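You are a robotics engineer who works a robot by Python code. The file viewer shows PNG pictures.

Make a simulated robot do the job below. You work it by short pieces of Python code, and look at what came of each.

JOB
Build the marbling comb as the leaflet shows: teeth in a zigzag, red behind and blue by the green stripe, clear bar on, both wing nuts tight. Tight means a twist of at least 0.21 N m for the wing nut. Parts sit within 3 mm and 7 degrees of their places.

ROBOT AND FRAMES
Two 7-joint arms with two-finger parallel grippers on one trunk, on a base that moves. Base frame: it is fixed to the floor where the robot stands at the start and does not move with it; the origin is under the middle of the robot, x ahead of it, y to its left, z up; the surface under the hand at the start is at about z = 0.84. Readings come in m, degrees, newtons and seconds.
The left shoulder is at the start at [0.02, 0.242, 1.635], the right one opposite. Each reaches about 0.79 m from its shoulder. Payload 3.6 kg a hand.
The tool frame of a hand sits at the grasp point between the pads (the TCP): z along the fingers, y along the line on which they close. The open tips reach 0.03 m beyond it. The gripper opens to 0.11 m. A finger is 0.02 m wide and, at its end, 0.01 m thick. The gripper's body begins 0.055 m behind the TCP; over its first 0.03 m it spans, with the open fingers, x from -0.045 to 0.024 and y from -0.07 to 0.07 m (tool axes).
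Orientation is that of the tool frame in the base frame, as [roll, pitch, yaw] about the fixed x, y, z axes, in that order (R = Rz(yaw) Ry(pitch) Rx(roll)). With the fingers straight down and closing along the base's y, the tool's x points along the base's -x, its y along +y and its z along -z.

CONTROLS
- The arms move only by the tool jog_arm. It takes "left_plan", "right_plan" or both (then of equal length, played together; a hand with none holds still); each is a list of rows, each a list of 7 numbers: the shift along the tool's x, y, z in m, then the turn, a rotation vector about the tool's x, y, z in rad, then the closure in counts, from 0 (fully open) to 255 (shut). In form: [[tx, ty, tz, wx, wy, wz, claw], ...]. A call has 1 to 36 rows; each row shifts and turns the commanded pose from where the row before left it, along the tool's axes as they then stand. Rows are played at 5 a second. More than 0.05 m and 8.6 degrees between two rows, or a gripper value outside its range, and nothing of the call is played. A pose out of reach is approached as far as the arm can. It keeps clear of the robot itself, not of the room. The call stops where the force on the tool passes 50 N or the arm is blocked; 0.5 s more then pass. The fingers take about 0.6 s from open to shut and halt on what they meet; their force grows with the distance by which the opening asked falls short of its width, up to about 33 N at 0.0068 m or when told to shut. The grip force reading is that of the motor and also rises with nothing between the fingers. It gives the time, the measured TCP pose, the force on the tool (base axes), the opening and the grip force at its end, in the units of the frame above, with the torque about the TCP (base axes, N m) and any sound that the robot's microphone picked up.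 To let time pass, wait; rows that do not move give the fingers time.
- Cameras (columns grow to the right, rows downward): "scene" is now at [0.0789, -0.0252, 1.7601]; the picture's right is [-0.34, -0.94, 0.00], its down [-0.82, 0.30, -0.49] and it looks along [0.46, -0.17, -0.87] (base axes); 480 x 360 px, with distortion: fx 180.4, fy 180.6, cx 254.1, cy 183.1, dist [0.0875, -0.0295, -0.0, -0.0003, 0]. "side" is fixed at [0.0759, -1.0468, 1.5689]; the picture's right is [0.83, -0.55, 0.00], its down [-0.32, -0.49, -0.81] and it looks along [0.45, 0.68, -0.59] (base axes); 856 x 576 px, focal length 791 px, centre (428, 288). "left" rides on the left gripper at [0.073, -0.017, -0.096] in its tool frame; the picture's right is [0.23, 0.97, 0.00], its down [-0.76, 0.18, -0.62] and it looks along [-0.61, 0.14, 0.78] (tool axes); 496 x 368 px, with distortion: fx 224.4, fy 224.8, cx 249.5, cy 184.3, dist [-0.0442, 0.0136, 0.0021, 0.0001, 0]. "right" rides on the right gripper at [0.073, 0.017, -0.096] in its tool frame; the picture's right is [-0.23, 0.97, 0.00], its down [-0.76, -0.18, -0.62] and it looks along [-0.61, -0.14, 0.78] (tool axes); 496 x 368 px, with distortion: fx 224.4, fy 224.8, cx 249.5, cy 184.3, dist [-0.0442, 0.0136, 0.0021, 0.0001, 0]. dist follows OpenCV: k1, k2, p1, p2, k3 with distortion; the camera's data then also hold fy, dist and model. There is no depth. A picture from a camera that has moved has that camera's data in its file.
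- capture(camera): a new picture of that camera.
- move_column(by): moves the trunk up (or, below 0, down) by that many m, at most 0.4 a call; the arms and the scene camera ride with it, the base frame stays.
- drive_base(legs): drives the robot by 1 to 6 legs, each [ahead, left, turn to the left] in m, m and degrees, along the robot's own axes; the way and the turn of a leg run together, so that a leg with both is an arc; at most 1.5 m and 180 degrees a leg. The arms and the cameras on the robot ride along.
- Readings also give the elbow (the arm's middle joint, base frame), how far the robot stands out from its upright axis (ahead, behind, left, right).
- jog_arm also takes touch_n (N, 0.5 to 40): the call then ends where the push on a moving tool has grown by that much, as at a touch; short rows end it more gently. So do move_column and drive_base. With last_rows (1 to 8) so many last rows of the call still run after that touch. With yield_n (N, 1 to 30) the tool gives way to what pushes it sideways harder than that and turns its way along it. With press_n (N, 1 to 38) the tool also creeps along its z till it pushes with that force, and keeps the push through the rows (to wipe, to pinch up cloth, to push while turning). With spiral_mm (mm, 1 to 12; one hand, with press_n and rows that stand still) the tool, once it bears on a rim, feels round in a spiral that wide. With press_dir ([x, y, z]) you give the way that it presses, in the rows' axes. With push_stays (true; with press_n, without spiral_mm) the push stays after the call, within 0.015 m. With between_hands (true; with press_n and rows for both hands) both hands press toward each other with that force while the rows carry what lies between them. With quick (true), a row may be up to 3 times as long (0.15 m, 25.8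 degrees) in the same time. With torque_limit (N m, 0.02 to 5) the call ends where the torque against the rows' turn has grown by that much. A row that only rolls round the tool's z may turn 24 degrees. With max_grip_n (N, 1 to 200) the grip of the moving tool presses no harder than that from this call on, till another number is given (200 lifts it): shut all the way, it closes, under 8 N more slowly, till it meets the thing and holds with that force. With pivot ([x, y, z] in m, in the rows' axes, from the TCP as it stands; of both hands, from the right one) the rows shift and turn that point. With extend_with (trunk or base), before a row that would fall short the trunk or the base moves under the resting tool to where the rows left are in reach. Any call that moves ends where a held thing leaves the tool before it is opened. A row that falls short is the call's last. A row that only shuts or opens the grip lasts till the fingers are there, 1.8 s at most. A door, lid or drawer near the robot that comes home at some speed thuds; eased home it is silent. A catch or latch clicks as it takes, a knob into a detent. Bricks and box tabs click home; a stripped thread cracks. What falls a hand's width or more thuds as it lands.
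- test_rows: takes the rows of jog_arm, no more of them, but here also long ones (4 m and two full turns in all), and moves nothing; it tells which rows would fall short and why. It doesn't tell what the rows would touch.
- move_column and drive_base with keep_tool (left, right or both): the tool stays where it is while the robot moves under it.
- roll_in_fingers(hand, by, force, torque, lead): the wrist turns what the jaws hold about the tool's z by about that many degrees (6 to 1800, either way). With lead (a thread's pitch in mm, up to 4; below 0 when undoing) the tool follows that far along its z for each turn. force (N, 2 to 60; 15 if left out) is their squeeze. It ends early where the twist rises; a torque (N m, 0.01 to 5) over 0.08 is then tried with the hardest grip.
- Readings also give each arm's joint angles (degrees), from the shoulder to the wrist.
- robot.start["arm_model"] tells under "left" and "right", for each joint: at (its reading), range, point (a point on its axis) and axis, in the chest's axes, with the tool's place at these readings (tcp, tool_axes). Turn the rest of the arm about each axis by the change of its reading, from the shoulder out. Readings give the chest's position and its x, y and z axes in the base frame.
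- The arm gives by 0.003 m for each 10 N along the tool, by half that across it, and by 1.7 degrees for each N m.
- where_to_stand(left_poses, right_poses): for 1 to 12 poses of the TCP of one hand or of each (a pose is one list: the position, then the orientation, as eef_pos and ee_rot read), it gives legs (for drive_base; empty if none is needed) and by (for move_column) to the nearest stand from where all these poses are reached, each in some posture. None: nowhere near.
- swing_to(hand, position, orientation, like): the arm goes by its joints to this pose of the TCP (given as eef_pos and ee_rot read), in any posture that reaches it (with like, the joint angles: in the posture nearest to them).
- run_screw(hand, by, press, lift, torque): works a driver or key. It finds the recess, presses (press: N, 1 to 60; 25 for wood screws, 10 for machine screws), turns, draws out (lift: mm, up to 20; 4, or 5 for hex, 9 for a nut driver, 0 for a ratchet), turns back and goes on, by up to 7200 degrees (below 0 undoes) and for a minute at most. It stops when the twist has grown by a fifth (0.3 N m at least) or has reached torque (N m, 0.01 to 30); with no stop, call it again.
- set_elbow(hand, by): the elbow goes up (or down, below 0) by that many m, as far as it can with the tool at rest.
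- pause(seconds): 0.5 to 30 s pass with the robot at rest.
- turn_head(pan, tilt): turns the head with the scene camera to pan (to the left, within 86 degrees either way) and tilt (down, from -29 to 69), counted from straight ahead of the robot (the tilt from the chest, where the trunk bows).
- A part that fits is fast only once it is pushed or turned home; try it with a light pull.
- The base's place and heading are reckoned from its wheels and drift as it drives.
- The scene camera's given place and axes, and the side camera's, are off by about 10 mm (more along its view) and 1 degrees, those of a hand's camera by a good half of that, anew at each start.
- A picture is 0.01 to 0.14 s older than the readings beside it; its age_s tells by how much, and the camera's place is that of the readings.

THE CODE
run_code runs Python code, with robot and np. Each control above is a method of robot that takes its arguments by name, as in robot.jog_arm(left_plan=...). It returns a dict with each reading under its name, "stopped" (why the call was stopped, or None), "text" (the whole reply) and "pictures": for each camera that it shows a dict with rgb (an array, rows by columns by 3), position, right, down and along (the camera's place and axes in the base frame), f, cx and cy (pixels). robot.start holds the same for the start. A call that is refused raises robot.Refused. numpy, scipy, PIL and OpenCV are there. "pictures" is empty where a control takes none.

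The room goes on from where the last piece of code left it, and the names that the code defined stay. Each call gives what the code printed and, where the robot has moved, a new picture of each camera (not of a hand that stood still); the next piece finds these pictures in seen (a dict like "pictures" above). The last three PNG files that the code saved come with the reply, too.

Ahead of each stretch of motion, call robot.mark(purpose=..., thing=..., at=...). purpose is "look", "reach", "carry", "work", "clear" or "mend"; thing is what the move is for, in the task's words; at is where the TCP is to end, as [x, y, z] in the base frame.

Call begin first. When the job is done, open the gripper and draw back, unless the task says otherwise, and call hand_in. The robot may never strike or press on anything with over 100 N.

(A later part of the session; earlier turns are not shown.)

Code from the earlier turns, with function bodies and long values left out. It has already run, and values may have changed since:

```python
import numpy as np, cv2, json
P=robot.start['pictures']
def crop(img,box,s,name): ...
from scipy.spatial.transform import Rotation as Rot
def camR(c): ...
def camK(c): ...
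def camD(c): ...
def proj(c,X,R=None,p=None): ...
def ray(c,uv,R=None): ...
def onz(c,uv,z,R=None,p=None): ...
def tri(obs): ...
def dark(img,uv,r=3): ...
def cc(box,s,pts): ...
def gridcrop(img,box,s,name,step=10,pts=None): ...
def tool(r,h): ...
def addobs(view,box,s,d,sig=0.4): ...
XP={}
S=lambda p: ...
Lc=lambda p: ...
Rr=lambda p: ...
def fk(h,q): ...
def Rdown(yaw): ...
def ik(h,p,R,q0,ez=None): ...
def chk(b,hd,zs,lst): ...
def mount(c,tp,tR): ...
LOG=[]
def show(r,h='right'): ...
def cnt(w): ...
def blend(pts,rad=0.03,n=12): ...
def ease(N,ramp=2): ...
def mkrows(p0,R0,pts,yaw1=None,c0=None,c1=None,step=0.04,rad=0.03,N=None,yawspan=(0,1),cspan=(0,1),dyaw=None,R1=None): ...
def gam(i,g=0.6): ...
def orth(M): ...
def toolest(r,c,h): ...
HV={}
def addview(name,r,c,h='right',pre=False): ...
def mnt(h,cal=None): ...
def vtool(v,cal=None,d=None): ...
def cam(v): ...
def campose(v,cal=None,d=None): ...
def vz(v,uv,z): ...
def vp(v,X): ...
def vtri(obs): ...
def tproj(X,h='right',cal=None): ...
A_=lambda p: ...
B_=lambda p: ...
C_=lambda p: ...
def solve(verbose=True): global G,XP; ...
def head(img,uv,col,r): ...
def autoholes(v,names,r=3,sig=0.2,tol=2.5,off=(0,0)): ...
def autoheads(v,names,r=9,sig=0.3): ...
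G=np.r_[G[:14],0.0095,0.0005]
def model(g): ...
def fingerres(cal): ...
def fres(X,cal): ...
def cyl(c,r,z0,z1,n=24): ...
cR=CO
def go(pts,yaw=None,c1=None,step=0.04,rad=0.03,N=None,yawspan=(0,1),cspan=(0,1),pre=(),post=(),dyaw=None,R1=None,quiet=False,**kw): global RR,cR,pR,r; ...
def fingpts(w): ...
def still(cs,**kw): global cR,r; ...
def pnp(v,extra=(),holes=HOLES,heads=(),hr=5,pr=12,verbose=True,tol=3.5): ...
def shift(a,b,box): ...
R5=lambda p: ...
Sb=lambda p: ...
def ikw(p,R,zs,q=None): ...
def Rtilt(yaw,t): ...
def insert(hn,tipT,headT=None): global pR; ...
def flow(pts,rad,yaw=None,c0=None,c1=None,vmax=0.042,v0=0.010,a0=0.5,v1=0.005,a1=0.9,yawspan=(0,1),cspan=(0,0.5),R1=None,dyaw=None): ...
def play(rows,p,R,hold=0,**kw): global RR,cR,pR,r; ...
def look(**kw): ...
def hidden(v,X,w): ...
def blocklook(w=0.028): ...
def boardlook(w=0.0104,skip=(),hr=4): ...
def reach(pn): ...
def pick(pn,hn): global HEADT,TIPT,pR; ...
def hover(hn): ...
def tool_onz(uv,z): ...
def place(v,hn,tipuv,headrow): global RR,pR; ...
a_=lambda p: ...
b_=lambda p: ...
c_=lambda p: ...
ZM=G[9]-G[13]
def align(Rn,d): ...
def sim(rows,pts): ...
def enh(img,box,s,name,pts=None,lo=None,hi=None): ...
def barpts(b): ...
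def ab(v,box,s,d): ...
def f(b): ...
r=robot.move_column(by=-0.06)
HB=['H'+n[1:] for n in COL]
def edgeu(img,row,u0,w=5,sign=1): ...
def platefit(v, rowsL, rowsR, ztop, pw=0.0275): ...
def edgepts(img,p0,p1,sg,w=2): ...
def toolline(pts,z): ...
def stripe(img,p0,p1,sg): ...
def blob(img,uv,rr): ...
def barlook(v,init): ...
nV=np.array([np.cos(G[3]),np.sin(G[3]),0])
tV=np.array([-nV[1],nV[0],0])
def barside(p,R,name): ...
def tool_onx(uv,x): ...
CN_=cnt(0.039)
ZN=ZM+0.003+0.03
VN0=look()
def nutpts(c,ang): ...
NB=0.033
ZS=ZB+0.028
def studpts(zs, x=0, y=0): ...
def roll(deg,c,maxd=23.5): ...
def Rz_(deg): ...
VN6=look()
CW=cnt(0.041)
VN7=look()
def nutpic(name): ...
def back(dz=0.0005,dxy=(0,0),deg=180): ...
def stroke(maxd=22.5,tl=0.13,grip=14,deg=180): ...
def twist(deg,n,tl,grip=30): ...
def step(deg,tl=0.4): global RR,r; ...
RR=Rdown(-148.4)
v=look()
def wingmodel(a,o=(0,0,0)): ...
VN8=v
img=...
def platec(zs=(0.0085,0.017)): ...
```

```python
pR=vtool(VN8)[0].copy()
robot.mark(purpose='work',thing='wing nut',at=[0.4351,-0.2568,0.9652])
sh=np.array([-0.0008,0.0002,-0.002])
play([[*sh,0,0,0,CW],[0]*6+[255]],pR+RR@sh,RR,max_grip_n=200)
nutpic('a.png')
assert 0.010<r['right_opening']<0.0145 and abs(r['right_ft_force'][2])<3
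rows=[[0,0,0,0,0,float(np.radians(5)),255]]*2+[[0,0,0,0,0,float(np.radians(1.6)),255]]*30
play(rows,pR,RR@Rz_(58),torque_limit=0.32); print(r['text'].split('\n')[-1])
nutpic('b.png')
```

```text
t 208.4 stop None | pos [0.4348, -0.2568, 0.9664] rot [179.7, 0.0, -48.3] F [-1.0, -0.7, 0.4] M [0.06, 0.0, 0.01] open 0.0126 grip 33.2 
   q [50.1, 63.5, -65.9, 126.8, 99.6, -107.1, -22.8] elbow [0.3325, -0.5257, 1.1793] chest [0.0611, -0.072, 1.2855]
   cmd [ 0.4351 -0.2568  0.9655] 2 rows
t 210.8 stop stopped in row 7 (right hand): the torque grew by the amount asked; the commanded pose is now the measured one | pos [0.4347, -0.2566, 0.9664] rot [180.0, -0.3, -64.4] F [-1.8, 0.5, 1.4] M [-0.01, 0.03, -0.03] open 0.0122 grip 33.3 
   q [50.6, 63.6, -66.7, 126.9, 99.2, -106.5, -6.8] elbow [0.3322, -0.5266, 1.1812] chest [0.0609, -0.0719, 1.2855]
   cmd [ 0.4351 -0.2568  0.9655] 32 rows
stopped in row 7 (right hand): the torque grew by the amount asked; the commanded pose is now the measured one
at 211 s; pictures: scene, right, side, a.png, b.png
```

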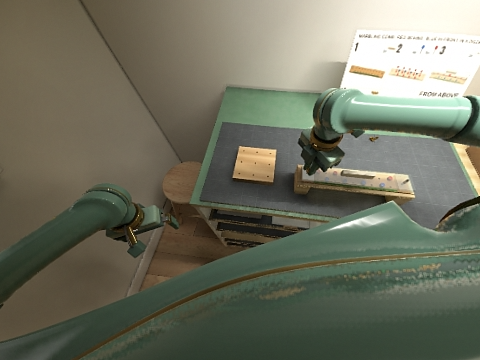

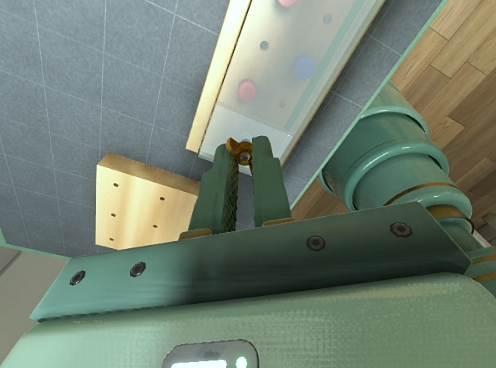

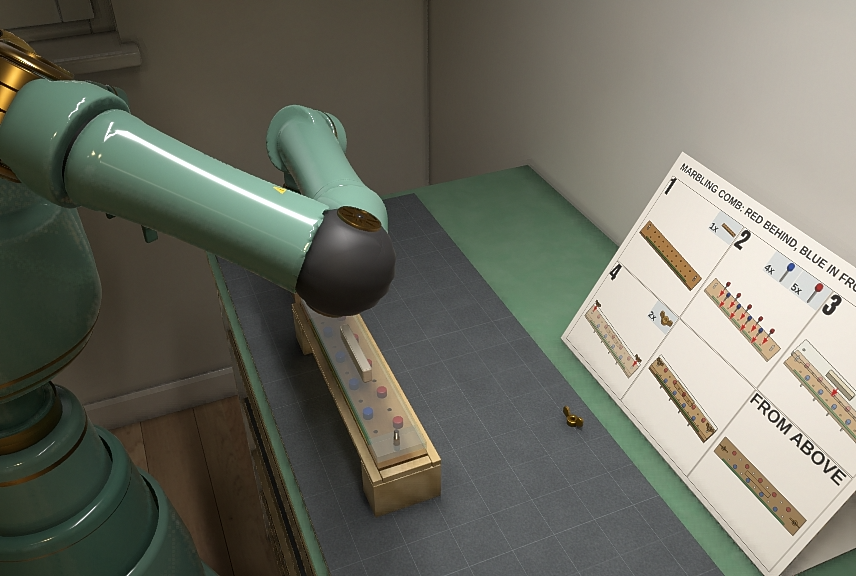

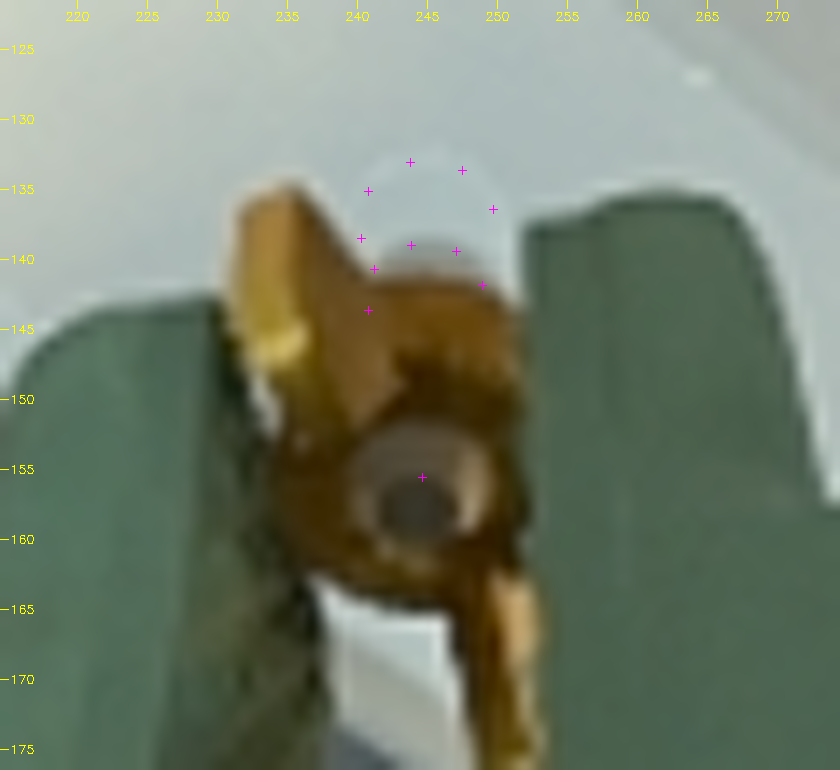

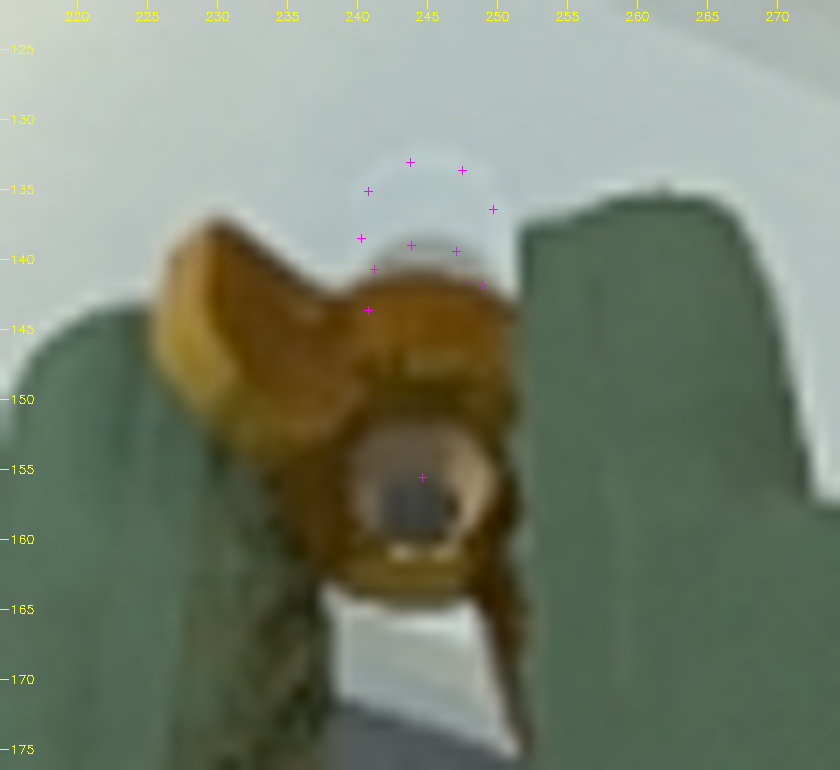

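```python
RR=Rdown(-64.4)
for k in range(8):
    m=step(1.5,0.45)
    if m>0.3 or r['stopped']: break
r=robot.pause(seconds=0.5); print(r['right_moment'],r['right_ee_rot'])
nutpic('a.png')
```

```text
t 211.5 yaw -65.4 q7 -5.9 M [0.0, -0.02, 0.31] F [-0.6, -1.3, 1.6] open 0.0123 None []
[-0.01, -0.01, 0.21] [-180.0, -0.2, -65.6]
at 212 s; pictures: scene, side, a.png
```

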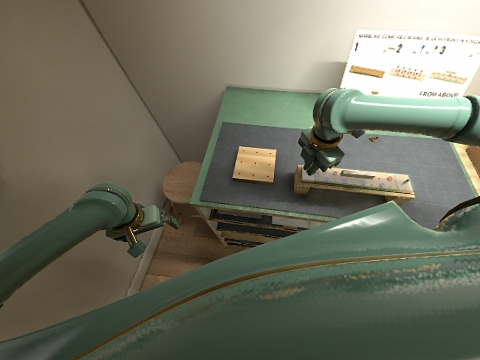

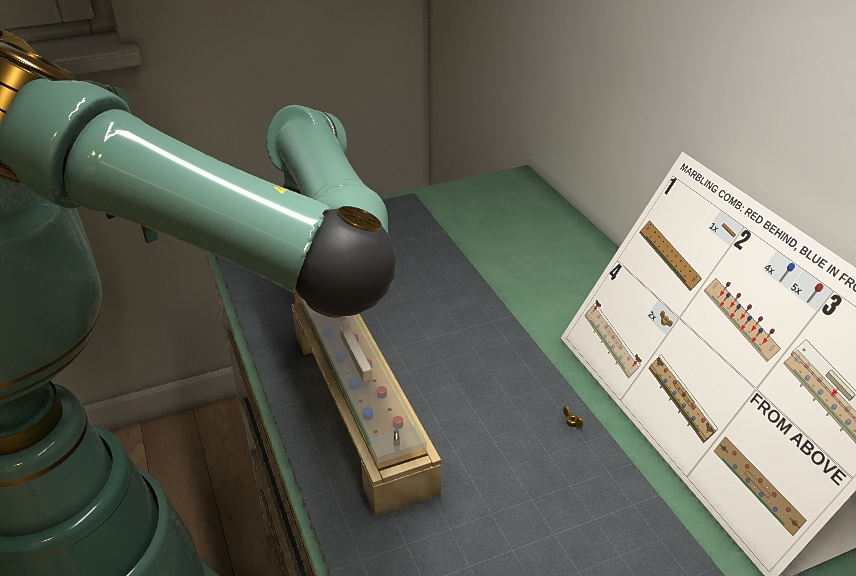

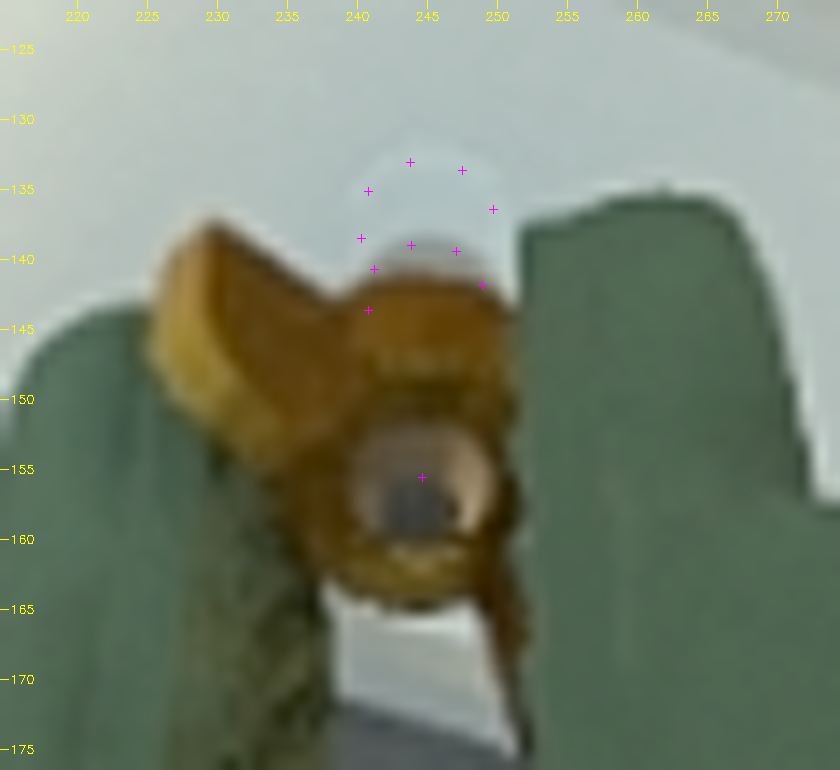

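```python
for k in range(4):
    m=step(1.2,0.3)
    r=robot.pause(seconds=0.5); print('   held',r['right_moment'],r['right_ee_rot'],r['right_opening'])
    if r['right_moment'][2]>0.285 or m>0.42: break
v=nutpic('a.png')
```

```text
t 212.5 yaw -66.3 q7 -5.0 M [0.07, -0.04, 0.31] F [-0.6, -1.3, 1.1] open 0.0122 None []
   held [0.0, 0.03, 0.26] [-179.9, -0.2, -66.6] 0.0122
t 213.7 yaw -67.9 q7 -3.4 M [-0.01, 0.0, 0.33] F [0.2, -0.7, 0.3] open 0.0123 None []
   held [-0.04, -0.01, 0.25] [-179.8, -0.1, -68.0] 0.0123
t 214.7 yaw -68.6 q7 -2.6 M [-0.03, 0.0, 0.38] F [1.5, -1.3, 0.8] open 0.0123 None []
   held [0.02, -0.04, 0.27] [179.9, -0.2, -68.9] 0.0123
t 215.9 yaw -70.2 q7 -1.1 M [0.01, -0.04, 0.42] F [2.9, -0.8, 1.2] open 0.0123 None []
   held [0.0, -0.01, 0.25] [-179.9, -0.2, -70.4] 0.0123
at 216 s; pictures: scene, right, side, a.png
```

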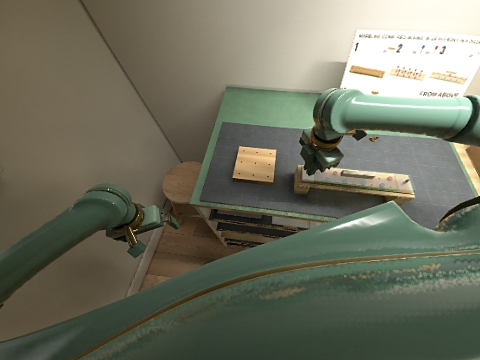

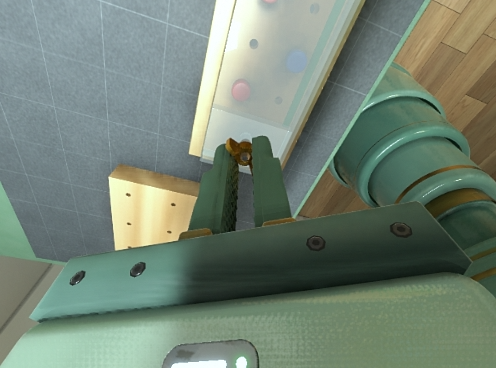

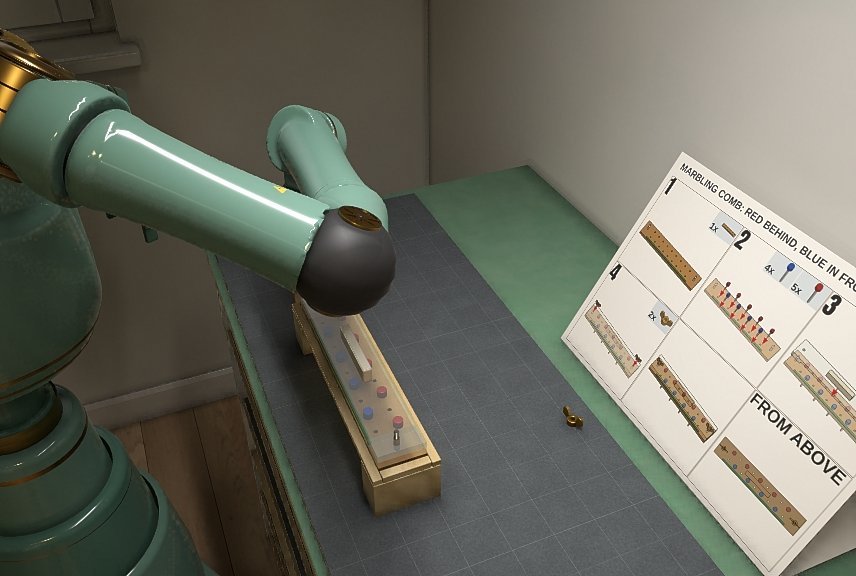

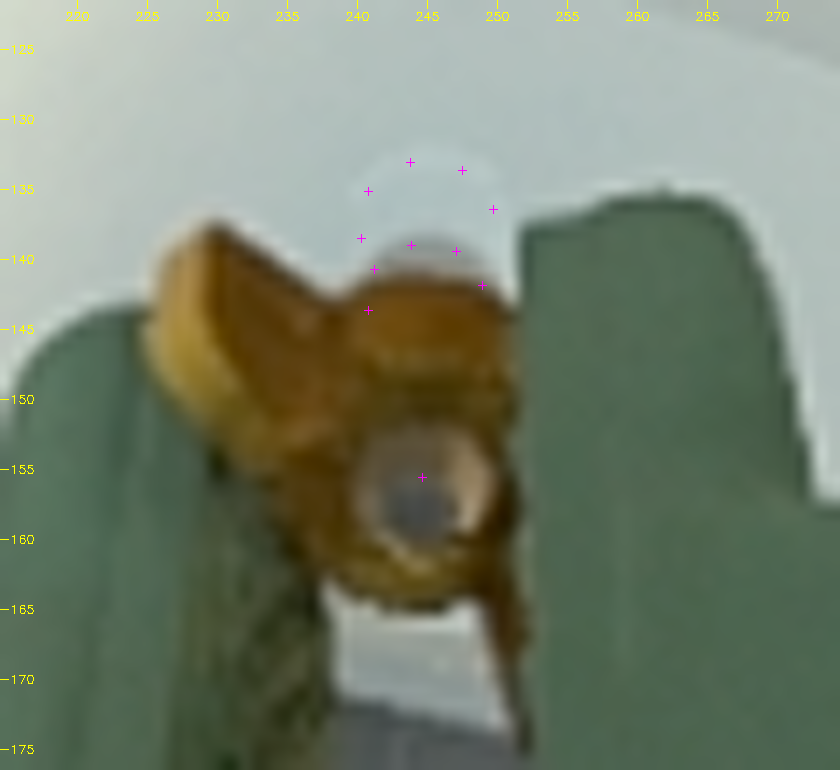

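```python
rows=[[0,0,0,0,0,float(np.radians(0.75)),255]]*8
play(rows,pR,RR@Rz_(6),torque_limit=0.22)
r=robot.pause(seconds=0.5); print('   held',r['right_moment'],r['right_ee_rot'],r['right_opening'],[l for l in r['text'].split('\n') if 'heard' in l])
sd=robot.capture(camera='side')['pictures']['side']['rgb']
print('stand shift',shift(P['side']['rgb'].astype(float),sd.astype(float),(355,470,450,520)))
```

```text
t 218.9 stop None | pos [0.435, -0.2567, 0.9664] rot [-179.8, -0.3, -75.7] F [1.7, -0.4, 2.0] M [-0.03, -0.04, 0.43] open 0.0123 grip 33.3 
   q [51.0, 63.8, -67.1, 127.1, 98.9, -106.0, 4.3] elbow [0.3372, -0.5302, 1.1831] chest [0.0621, -0.0726, 1.2857]
   cmd [ 0.4351 -0.2568  0.9655] 8 rows
   held [0.01, -0.04, 0.37] [-179.6, -0.2, -76.0] 0.0123 []
stand shift (array([0.0664, 0.0746], dtype=float32), 0.953)
at 219 s; pictures: scene, right, side
```

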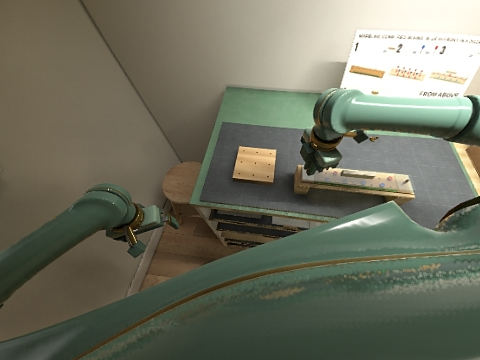

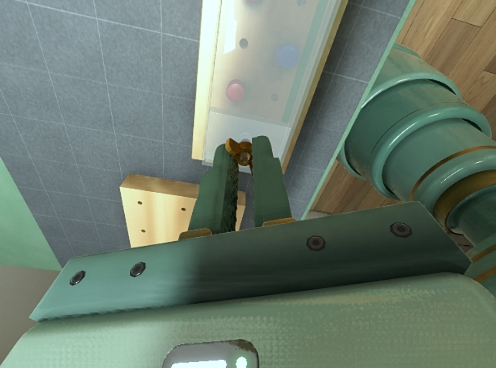

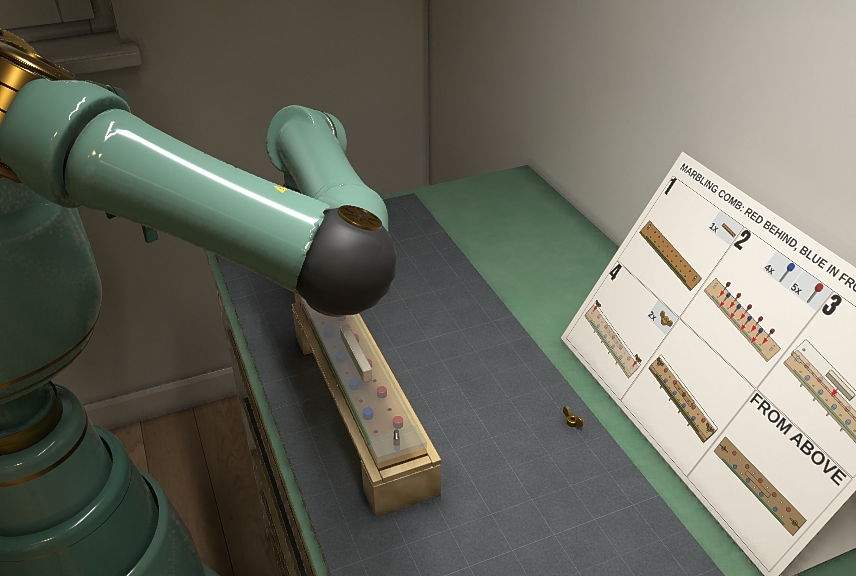

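```python
N2=vz('side0',cc((550,395),20,[(452,468)])[0],ZM+0.007)[0]; w=vz('side0',cc((550,395),20,[(335,250),(603,478)]),ZM+0.0158); print(N2,w,np.degrees(np.arctan2(*(w[0]-w[1])[1::-1])))
print(vtri([('side0',cc((550,395),20,[(452,468)])[0]),('right5',cc((105,220),22,[(500,405)])[0])]))
w=vz('right5',cc((105,220),22,[(370,525),(565,455)]),ZM+0.0158); print(w,np.degrees(np.arctan2(*(w[1]-w[0])[1::-1])))
lb=vz('side0',[(561,339),(770,575)],ZM-0.002); print('leaflet bottom n',lb@nV,'nut n',N2@nV)
print(vtri([('side0',np.array([682.5,152])),('scene0',cc((190,80),5,[(470,92)])[0])])[0]@np.c_[nV,tV,[0,0,1]])
for yaw in (2,182): print(ikw(np.r_[N2[:2],0.885],Rdown(yaw),1.2856,np.array([45,40,-40,50,90,-110,-140. if yaw==2 else 40.])))
```

```text
[ 0.6088 -0.5617  0.859 ] [[ 0.6089 -0.5498  0.8678]
 [ 0.6092 -0.5734  0.8678]] 90.78558818176064
(array([ 0.6092, -0.5613,  0.8582]), [array([-0.07,  0.09]), array([0.02, 0.07])])
[[ 0.6096 -0.5724  0.8678]
 [ 0.6093 -0.5484  0.8678]] 90.53529586275977
leaflet bottom n [0.7776 0.7841] nut n 0.7081216622323985
[ 0.9311 -0.2788  1.1023]
(array([  44.,   51.,  -34.,   36.,   88.,  -93., -165.]), np.float64(0.0), array([ 0.34, -0.49,  1.15]))
(array([ 44.,  51., -34.,  36.,  88., -93.,  15.]), np.float64(0.0), array([ 0.34, -0.49,  1.15]))
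at 219 s; pictures: none, as the robot has not moved
```

```python
N2=np.array([0.609,-0.5615,ZM]); YN=0.7
RR=Rdown(-76.1)
hov=np.r_[N2[:2],0.925]
rows,p_,R_=flow([np.r_[pR[:2],1.01],np.r_[hov[:2],0.99],hov],[0.025,0.04],yaw=YN,c0=CN_,c1=CN_,vmax=0.042,v0=0.012,a0=0.8,yawspan=(0.12,0.85))
print(sim(rows,[np.array([0,0,0.03])])[:,0].round(3).T)
print(robot.test_rows(right_plan=rows+[[0,0,0.04,0,0,0,CN_]])['text'])
```

```text
[[ 0.435  0.445  0.465  0.482  0.497  0.51   0.523  0.536  0.55   0.564  0.581  0.601  0.609  0.609  0.609]
 [-0.257 -0.274 -0.31  -0.339 -0.365 -0.388 -0.411 -0.434 -0.457 -0.483 -0.513 -0.548 -0.561 -0.562 -0.562]
 [ 0.953  0.979  0.977  0.975  0.973  0.971  0.97   0.968  0.967  0.965  0.963  0.956  0.922  0.903  0.895]]
every row is in reach
at 219 s; pictures: scene, side
```

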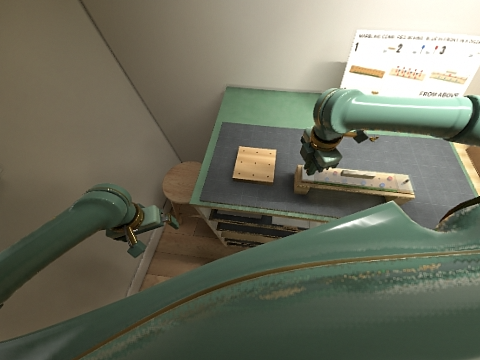

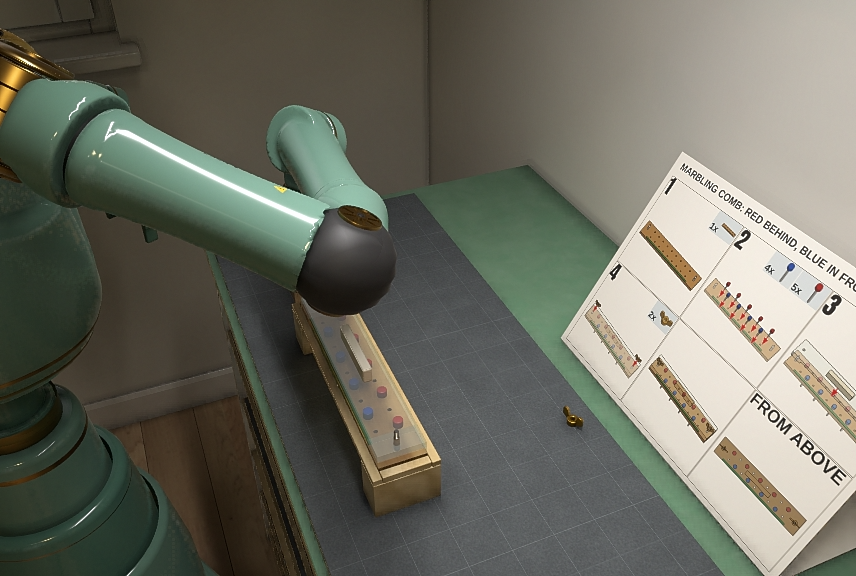

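```python
robot.mark(purpose='clear',thing='wing nut',at=(pR+[0,0,0.045]).tolist())
still([CN_])
rows,p_,R_=flow([np.r_[pR[:2],1.015],np.r_[hov[:2],0.99],hov],[0.02,0.04],yaw=YN,c0=CN_,c1=CN_,vmax=0.042,v0=0.012,a0=0.6,yawspan=(0.12,0.85))
robot.mark(purpose='reach',thing='wing nut',at=np.r_[N2[:2],ZN].tolist())
play(rows,p_,R_,hold=1)
VM0=look(); img=cam(VM0)['rgb']
gridcrop(gam(img,0.7),(213,100,278,152),16,'a.png',step=5,pts=vp(VM0,nutpts(N2,90.7)))
```

```text
t 219.9 stop None | pos [0.434, -0.2559, 0.9664] rot [-179.8, -0.1, -76.5] F [0.2, 0.5, -0.3] M [0.0, 0.02, 0.01] open 0.0392 grip 0.1 
   q [50.9, 63.8, -67.2, 127.2, 98.8, -105.9, 5.2] elbow [0.3372, -0.5302, 1.1831] chest [0.0618, -0.0724, 1.2857]
t 223.6 stop None | pos [0.6049, -0.563, 0.9294] rot [179.7, 0.2, 0.3] F [-0.9, -1.2, 0.8] M [-0.01, -0.02, 0.01] open 0.0392 grip 0.1 
   q [47.2, 65.8, -49.5, 56.4, 104.5, -92.4, -152.1] elbow [0.3256, -0.534, 1.192] chest [0.0619, -0.0726, 1.2857]
   cmd [ 0.609  -0.5615  0.925 ] 17 rows
at 224 s; pictures: scene, right, side, a.png
```

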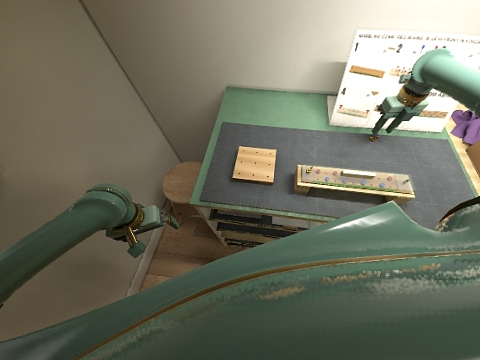

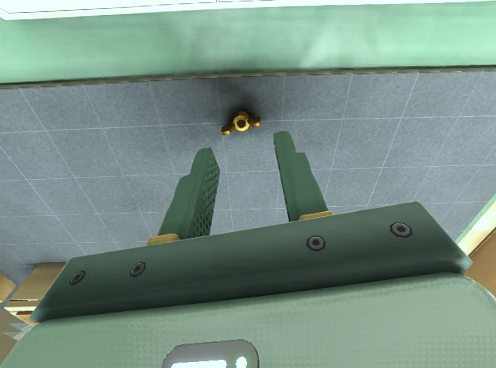

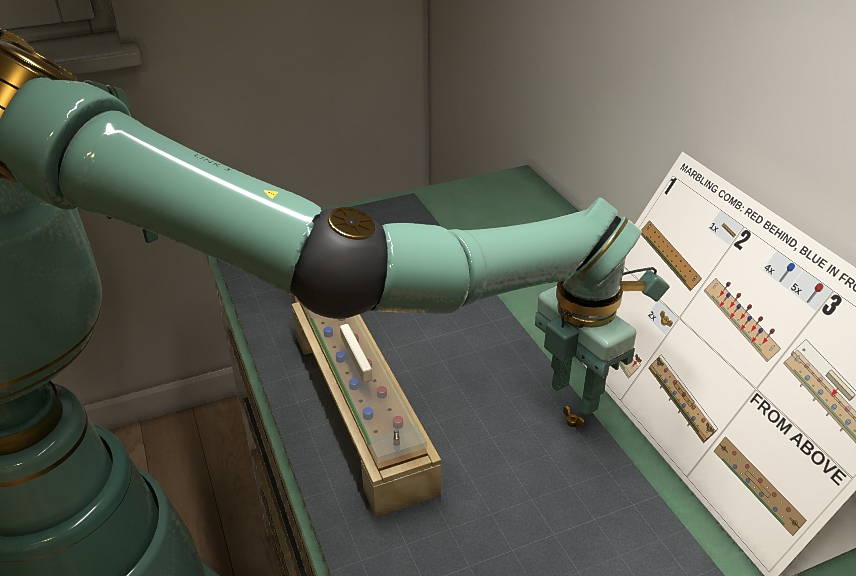

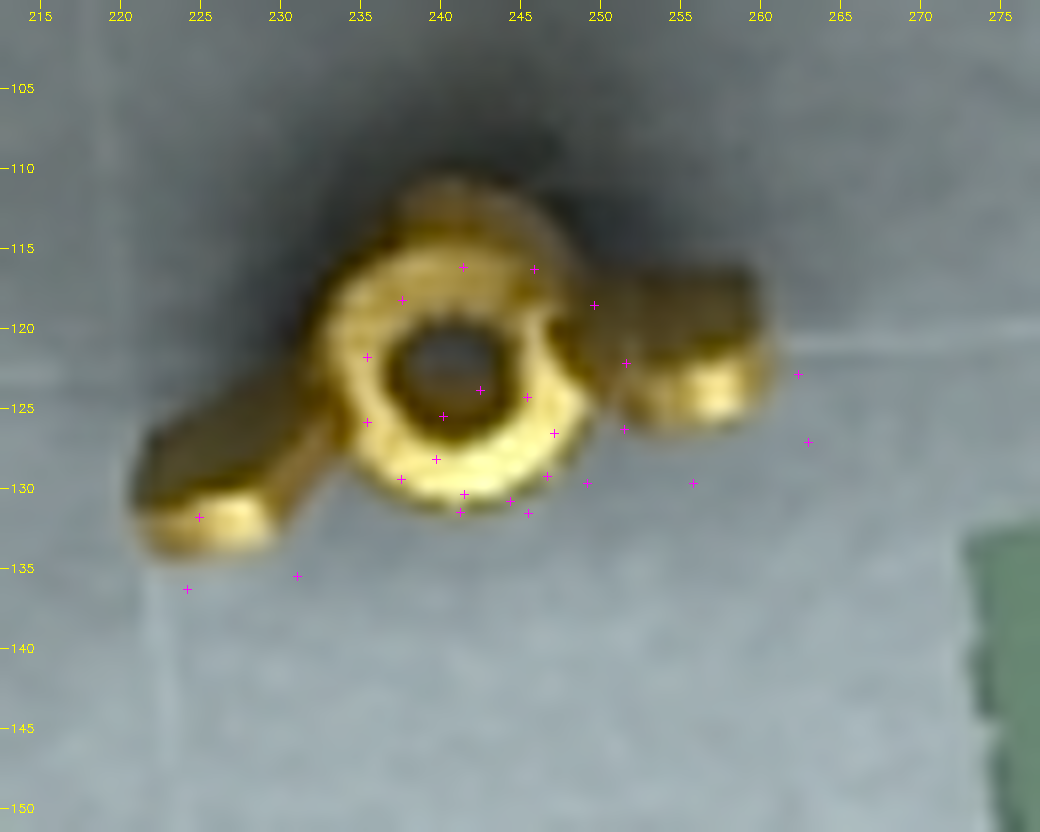

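```python
w=HV[VM0]; w['p'],w['R']=toolest(r,w['c'],'right'); print(w['p'],Rot.from_matrix(w['R']).as_euler('xyz',degrees=True))
w['p']=w['p']-[0,0,0.0008]
c=vz(VM0,(240.7,123.1),ZM+0.007)[0]; print('nut seen at',c); w['p']=w['p']+np.r_[(N2-c)[:2],0]
p,R=vtool(VM0); print(p)
ww=vz(VM0,[(225.5,132.2),(256.5,123.8)],ZM+0.0158); print('wing dir',np.degrees(np.arctan2(*(ww[0]-ww[1])[1::-1])))
gridcrop(gam(seen['side']['rgb'],0.8),(540,360,610,435),13,'a.png',pts=vp('side0',p+fingpts(0.0392)@R.T))
```

```text
[ 0.6046 -0.5632  0.9278] [179.6668   0.1047   0.2638]
nut seen at [ 0.6098 -0.5614  0.859 ]
[ 0.6038 -0.5634  0.927 ]
wing dir 92.55218858134423
at 224 s; pictures: a.png
```

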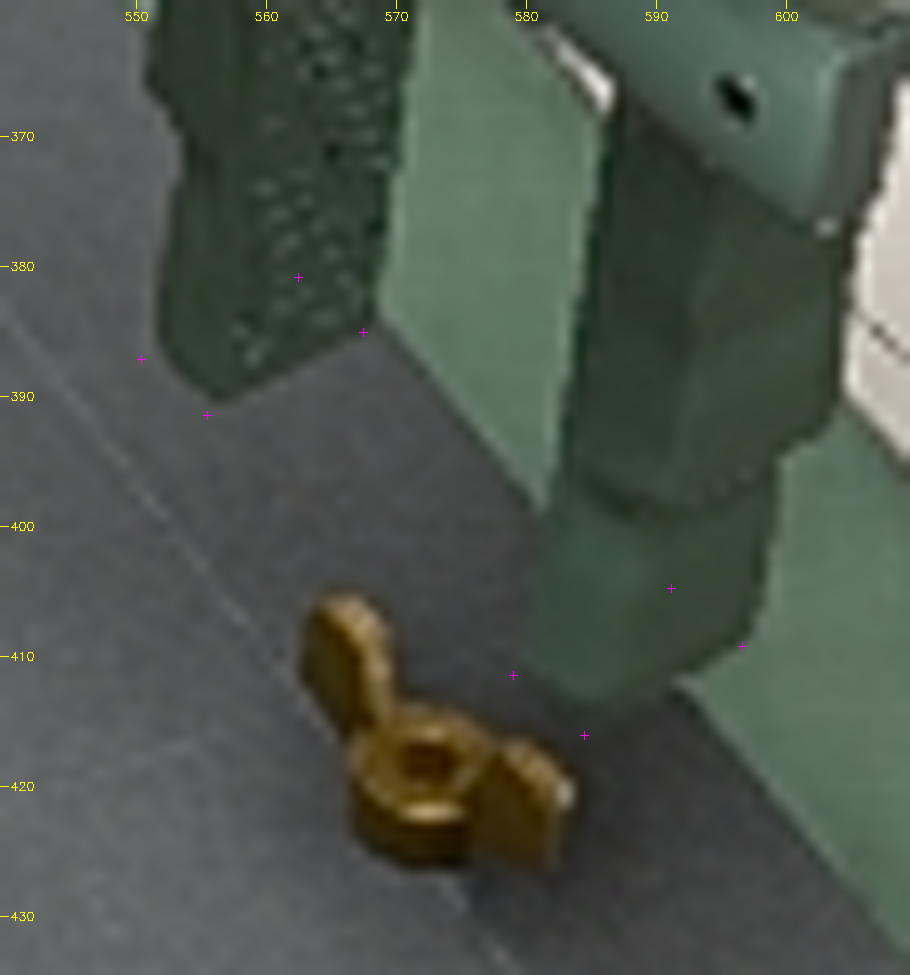

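```python
pR=p+[0.0005,0,0.001]; RR=R.copy(); YN=1.6
tg=np.r_[N2[:2],ZN+0.0005]
robot.mark(purpose='reach',thing='wing nut',at=tg.tolist())
play(*mkrows(pR,RR,[tg+[0,0,0.025],tg],YN,cR,N=4,rad=0.012,yawspan=(0,0.4)),touch_n=3)
VM1=look(); img=cam(VM1)['rgb']; print(toolest(r,cam(VM1),'right')[0])
pp=tproj(np.array([(0,0,0.0265),(0,0.0153,0.033-0.0145),(0,-0.0153,0.033-0.0145),(0.0068,0,0.0335)]))
gridcrop(gam(img,0.7),(205,125,285,185),12,'a.png',step=5,pts=pp)
gridcrop(gam(robot.capture(camera='side')['pictures']['side']['rgb'],0.8),(535,380,605,445),13,'b.png',pts=vp('side0',pR+fingpts(0.0392)@RR.T))
```

```text
t 226.3 stop None | pos [0.6096, -0.5626, 0.8865] rot [180.0, -0.2, 1.4] F [-0.1, 0.7, -0.2] M [-0.01, -0.02, 0.0] open 0.0392 grip 0.1 
   q [46.4, 59.8, -49.1, 47.2, 100.7, -87.0, -159.9] elbow [0.3379, -0.5139, 1.165] chest [0.0619, -0.0725, 1.2857]
   cmd [ 0.609  -0.5615  0.8855] 4 rows
[ 0.6098 -0.5618  0.8864]
at 226 s; pictures: scene, right, side, a.png, b.png
```

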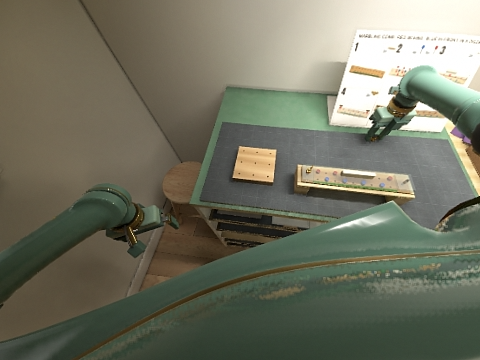

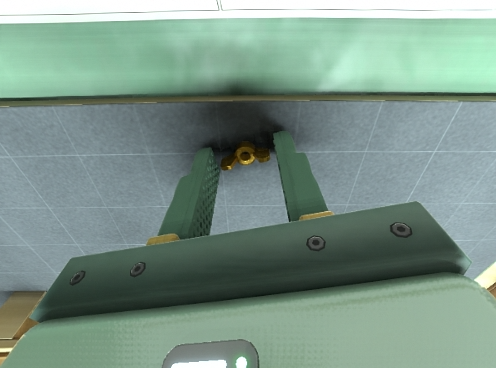

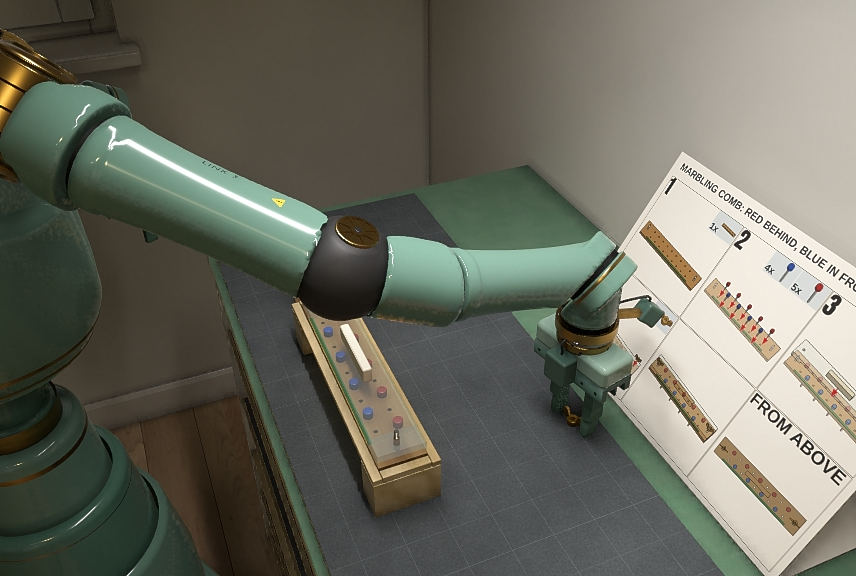

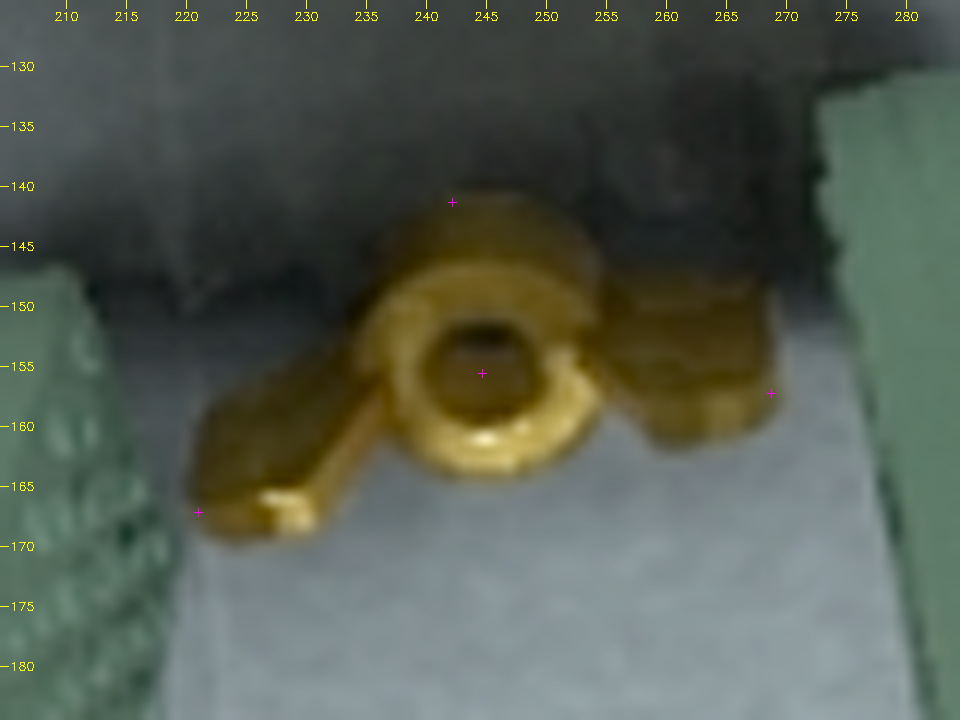

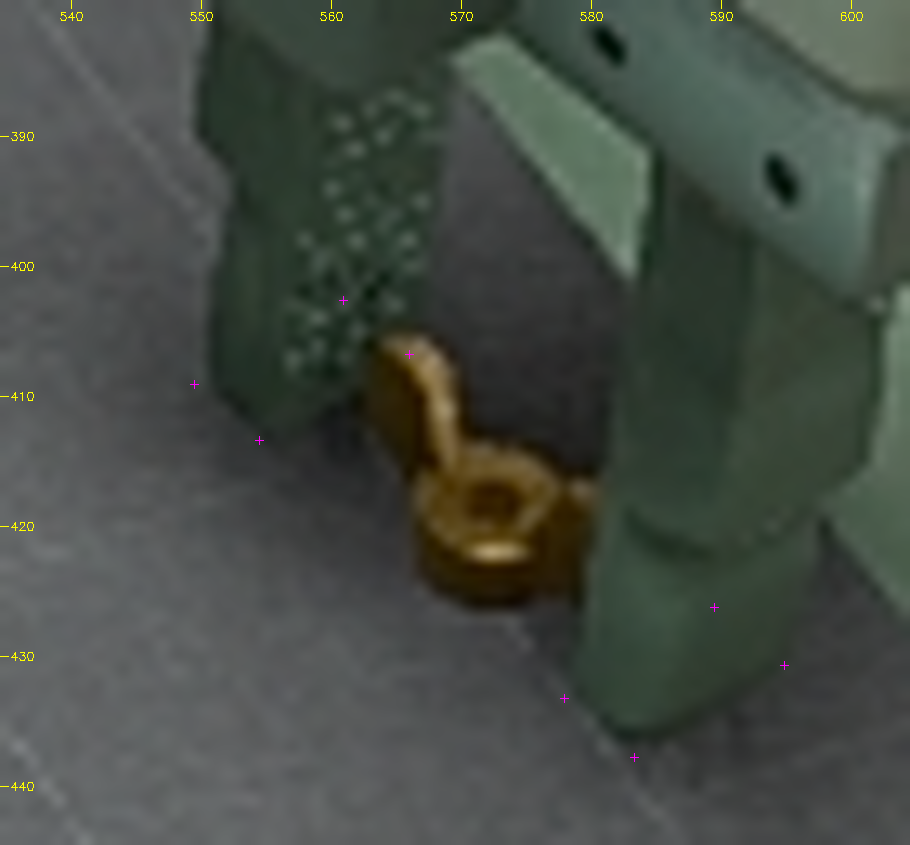

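```python
still([255],max_grip_n=20)
assert 0.029<r['right_opening']<0.033
g0=robot.capture(camera='right')['pictures']['right']['rgb']
NB2=0.034
hov=np.r_[XP['S2b'][:2],ZS+NB2+0.016]
rows,p_,R_=flow([np.r_[pR[:2],1.005],np.r_[hov[:2],1.005],hov],[0.07,0.012],dyaw=10,vmax=0.032,v0=0.007,a0=0.4,v1=0.004,a1=0.6,yawspan=(0.3,0.9))
t=robot.test_rows(right_plan=rows); print(t['text']); assert 'every row' in t['text']
robot.mark(purpose='carry',thing='wing nut',at=hov.tolist())
play(rows,p_,R_,hold=1); print([l for l in r['text'].split('\n') if 'allow' in l])
VM2=look(); img=cam(VM2)['rgb']; print(toolest(r,cam(VM2),'right')[0])
gridcrop(gam(img,1.0),(222,112,272,172),18,'a.png',step=5,pts=np.vstack([studpts(pR[2]-ZS),tproj(np.array([0,0,NB2-0.007]))]))
gridcrop(gam(robot.capture(camera='side')['pictures']['side']['rgb'],0.8),(365,385,435,460),13,'b.png',pts=vp('side0',np.array([XP['S2b']+[0,0,0.028],pR+RR@[0,0,NB2-0.007]])))
```

```text
t 227.2 stop None | pos [0.6096, -0.5627, 0.8863] rot [180.0, -0.2, 1.4] F [-0.2, -0.4, -0.1] M [0.01, -0.04, 0.02] open 0.0312 grip 18.7 
   q [46.4, 59.7, -49.1, 47.1, 100.7, -87.0, -159.9] elbow [0.3404, -0.5128, 1.1703] chest [0.062, -0.0725, 1.2857]
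every row is in reach
t 230.5 stop None | pos [0.3803, -0.5261, 0.9919] rot [179.9, -0.3, 11.4] F [0.9, 0.1, -0.5] M [0.01, 0.0, 0.02] open 0.0312 grip 19.0 
   q [36.2, 113.9, -71.6, 122.2, 103.8, -56.2, -148.8] elbow [0.1738, -0.6004, 1.3719] chest [0.0609, -0.0717, 1.2844]
   cmd [ 0.3807 -0.5254  0.9923] 16 rows
["right joints allow a turn about the tool's z of: [360.0, -20.0]"]
[ 0.3801 -0.5252  0.9911]
at 231 s; pictures: scene, right, side, a.png, b.png
```

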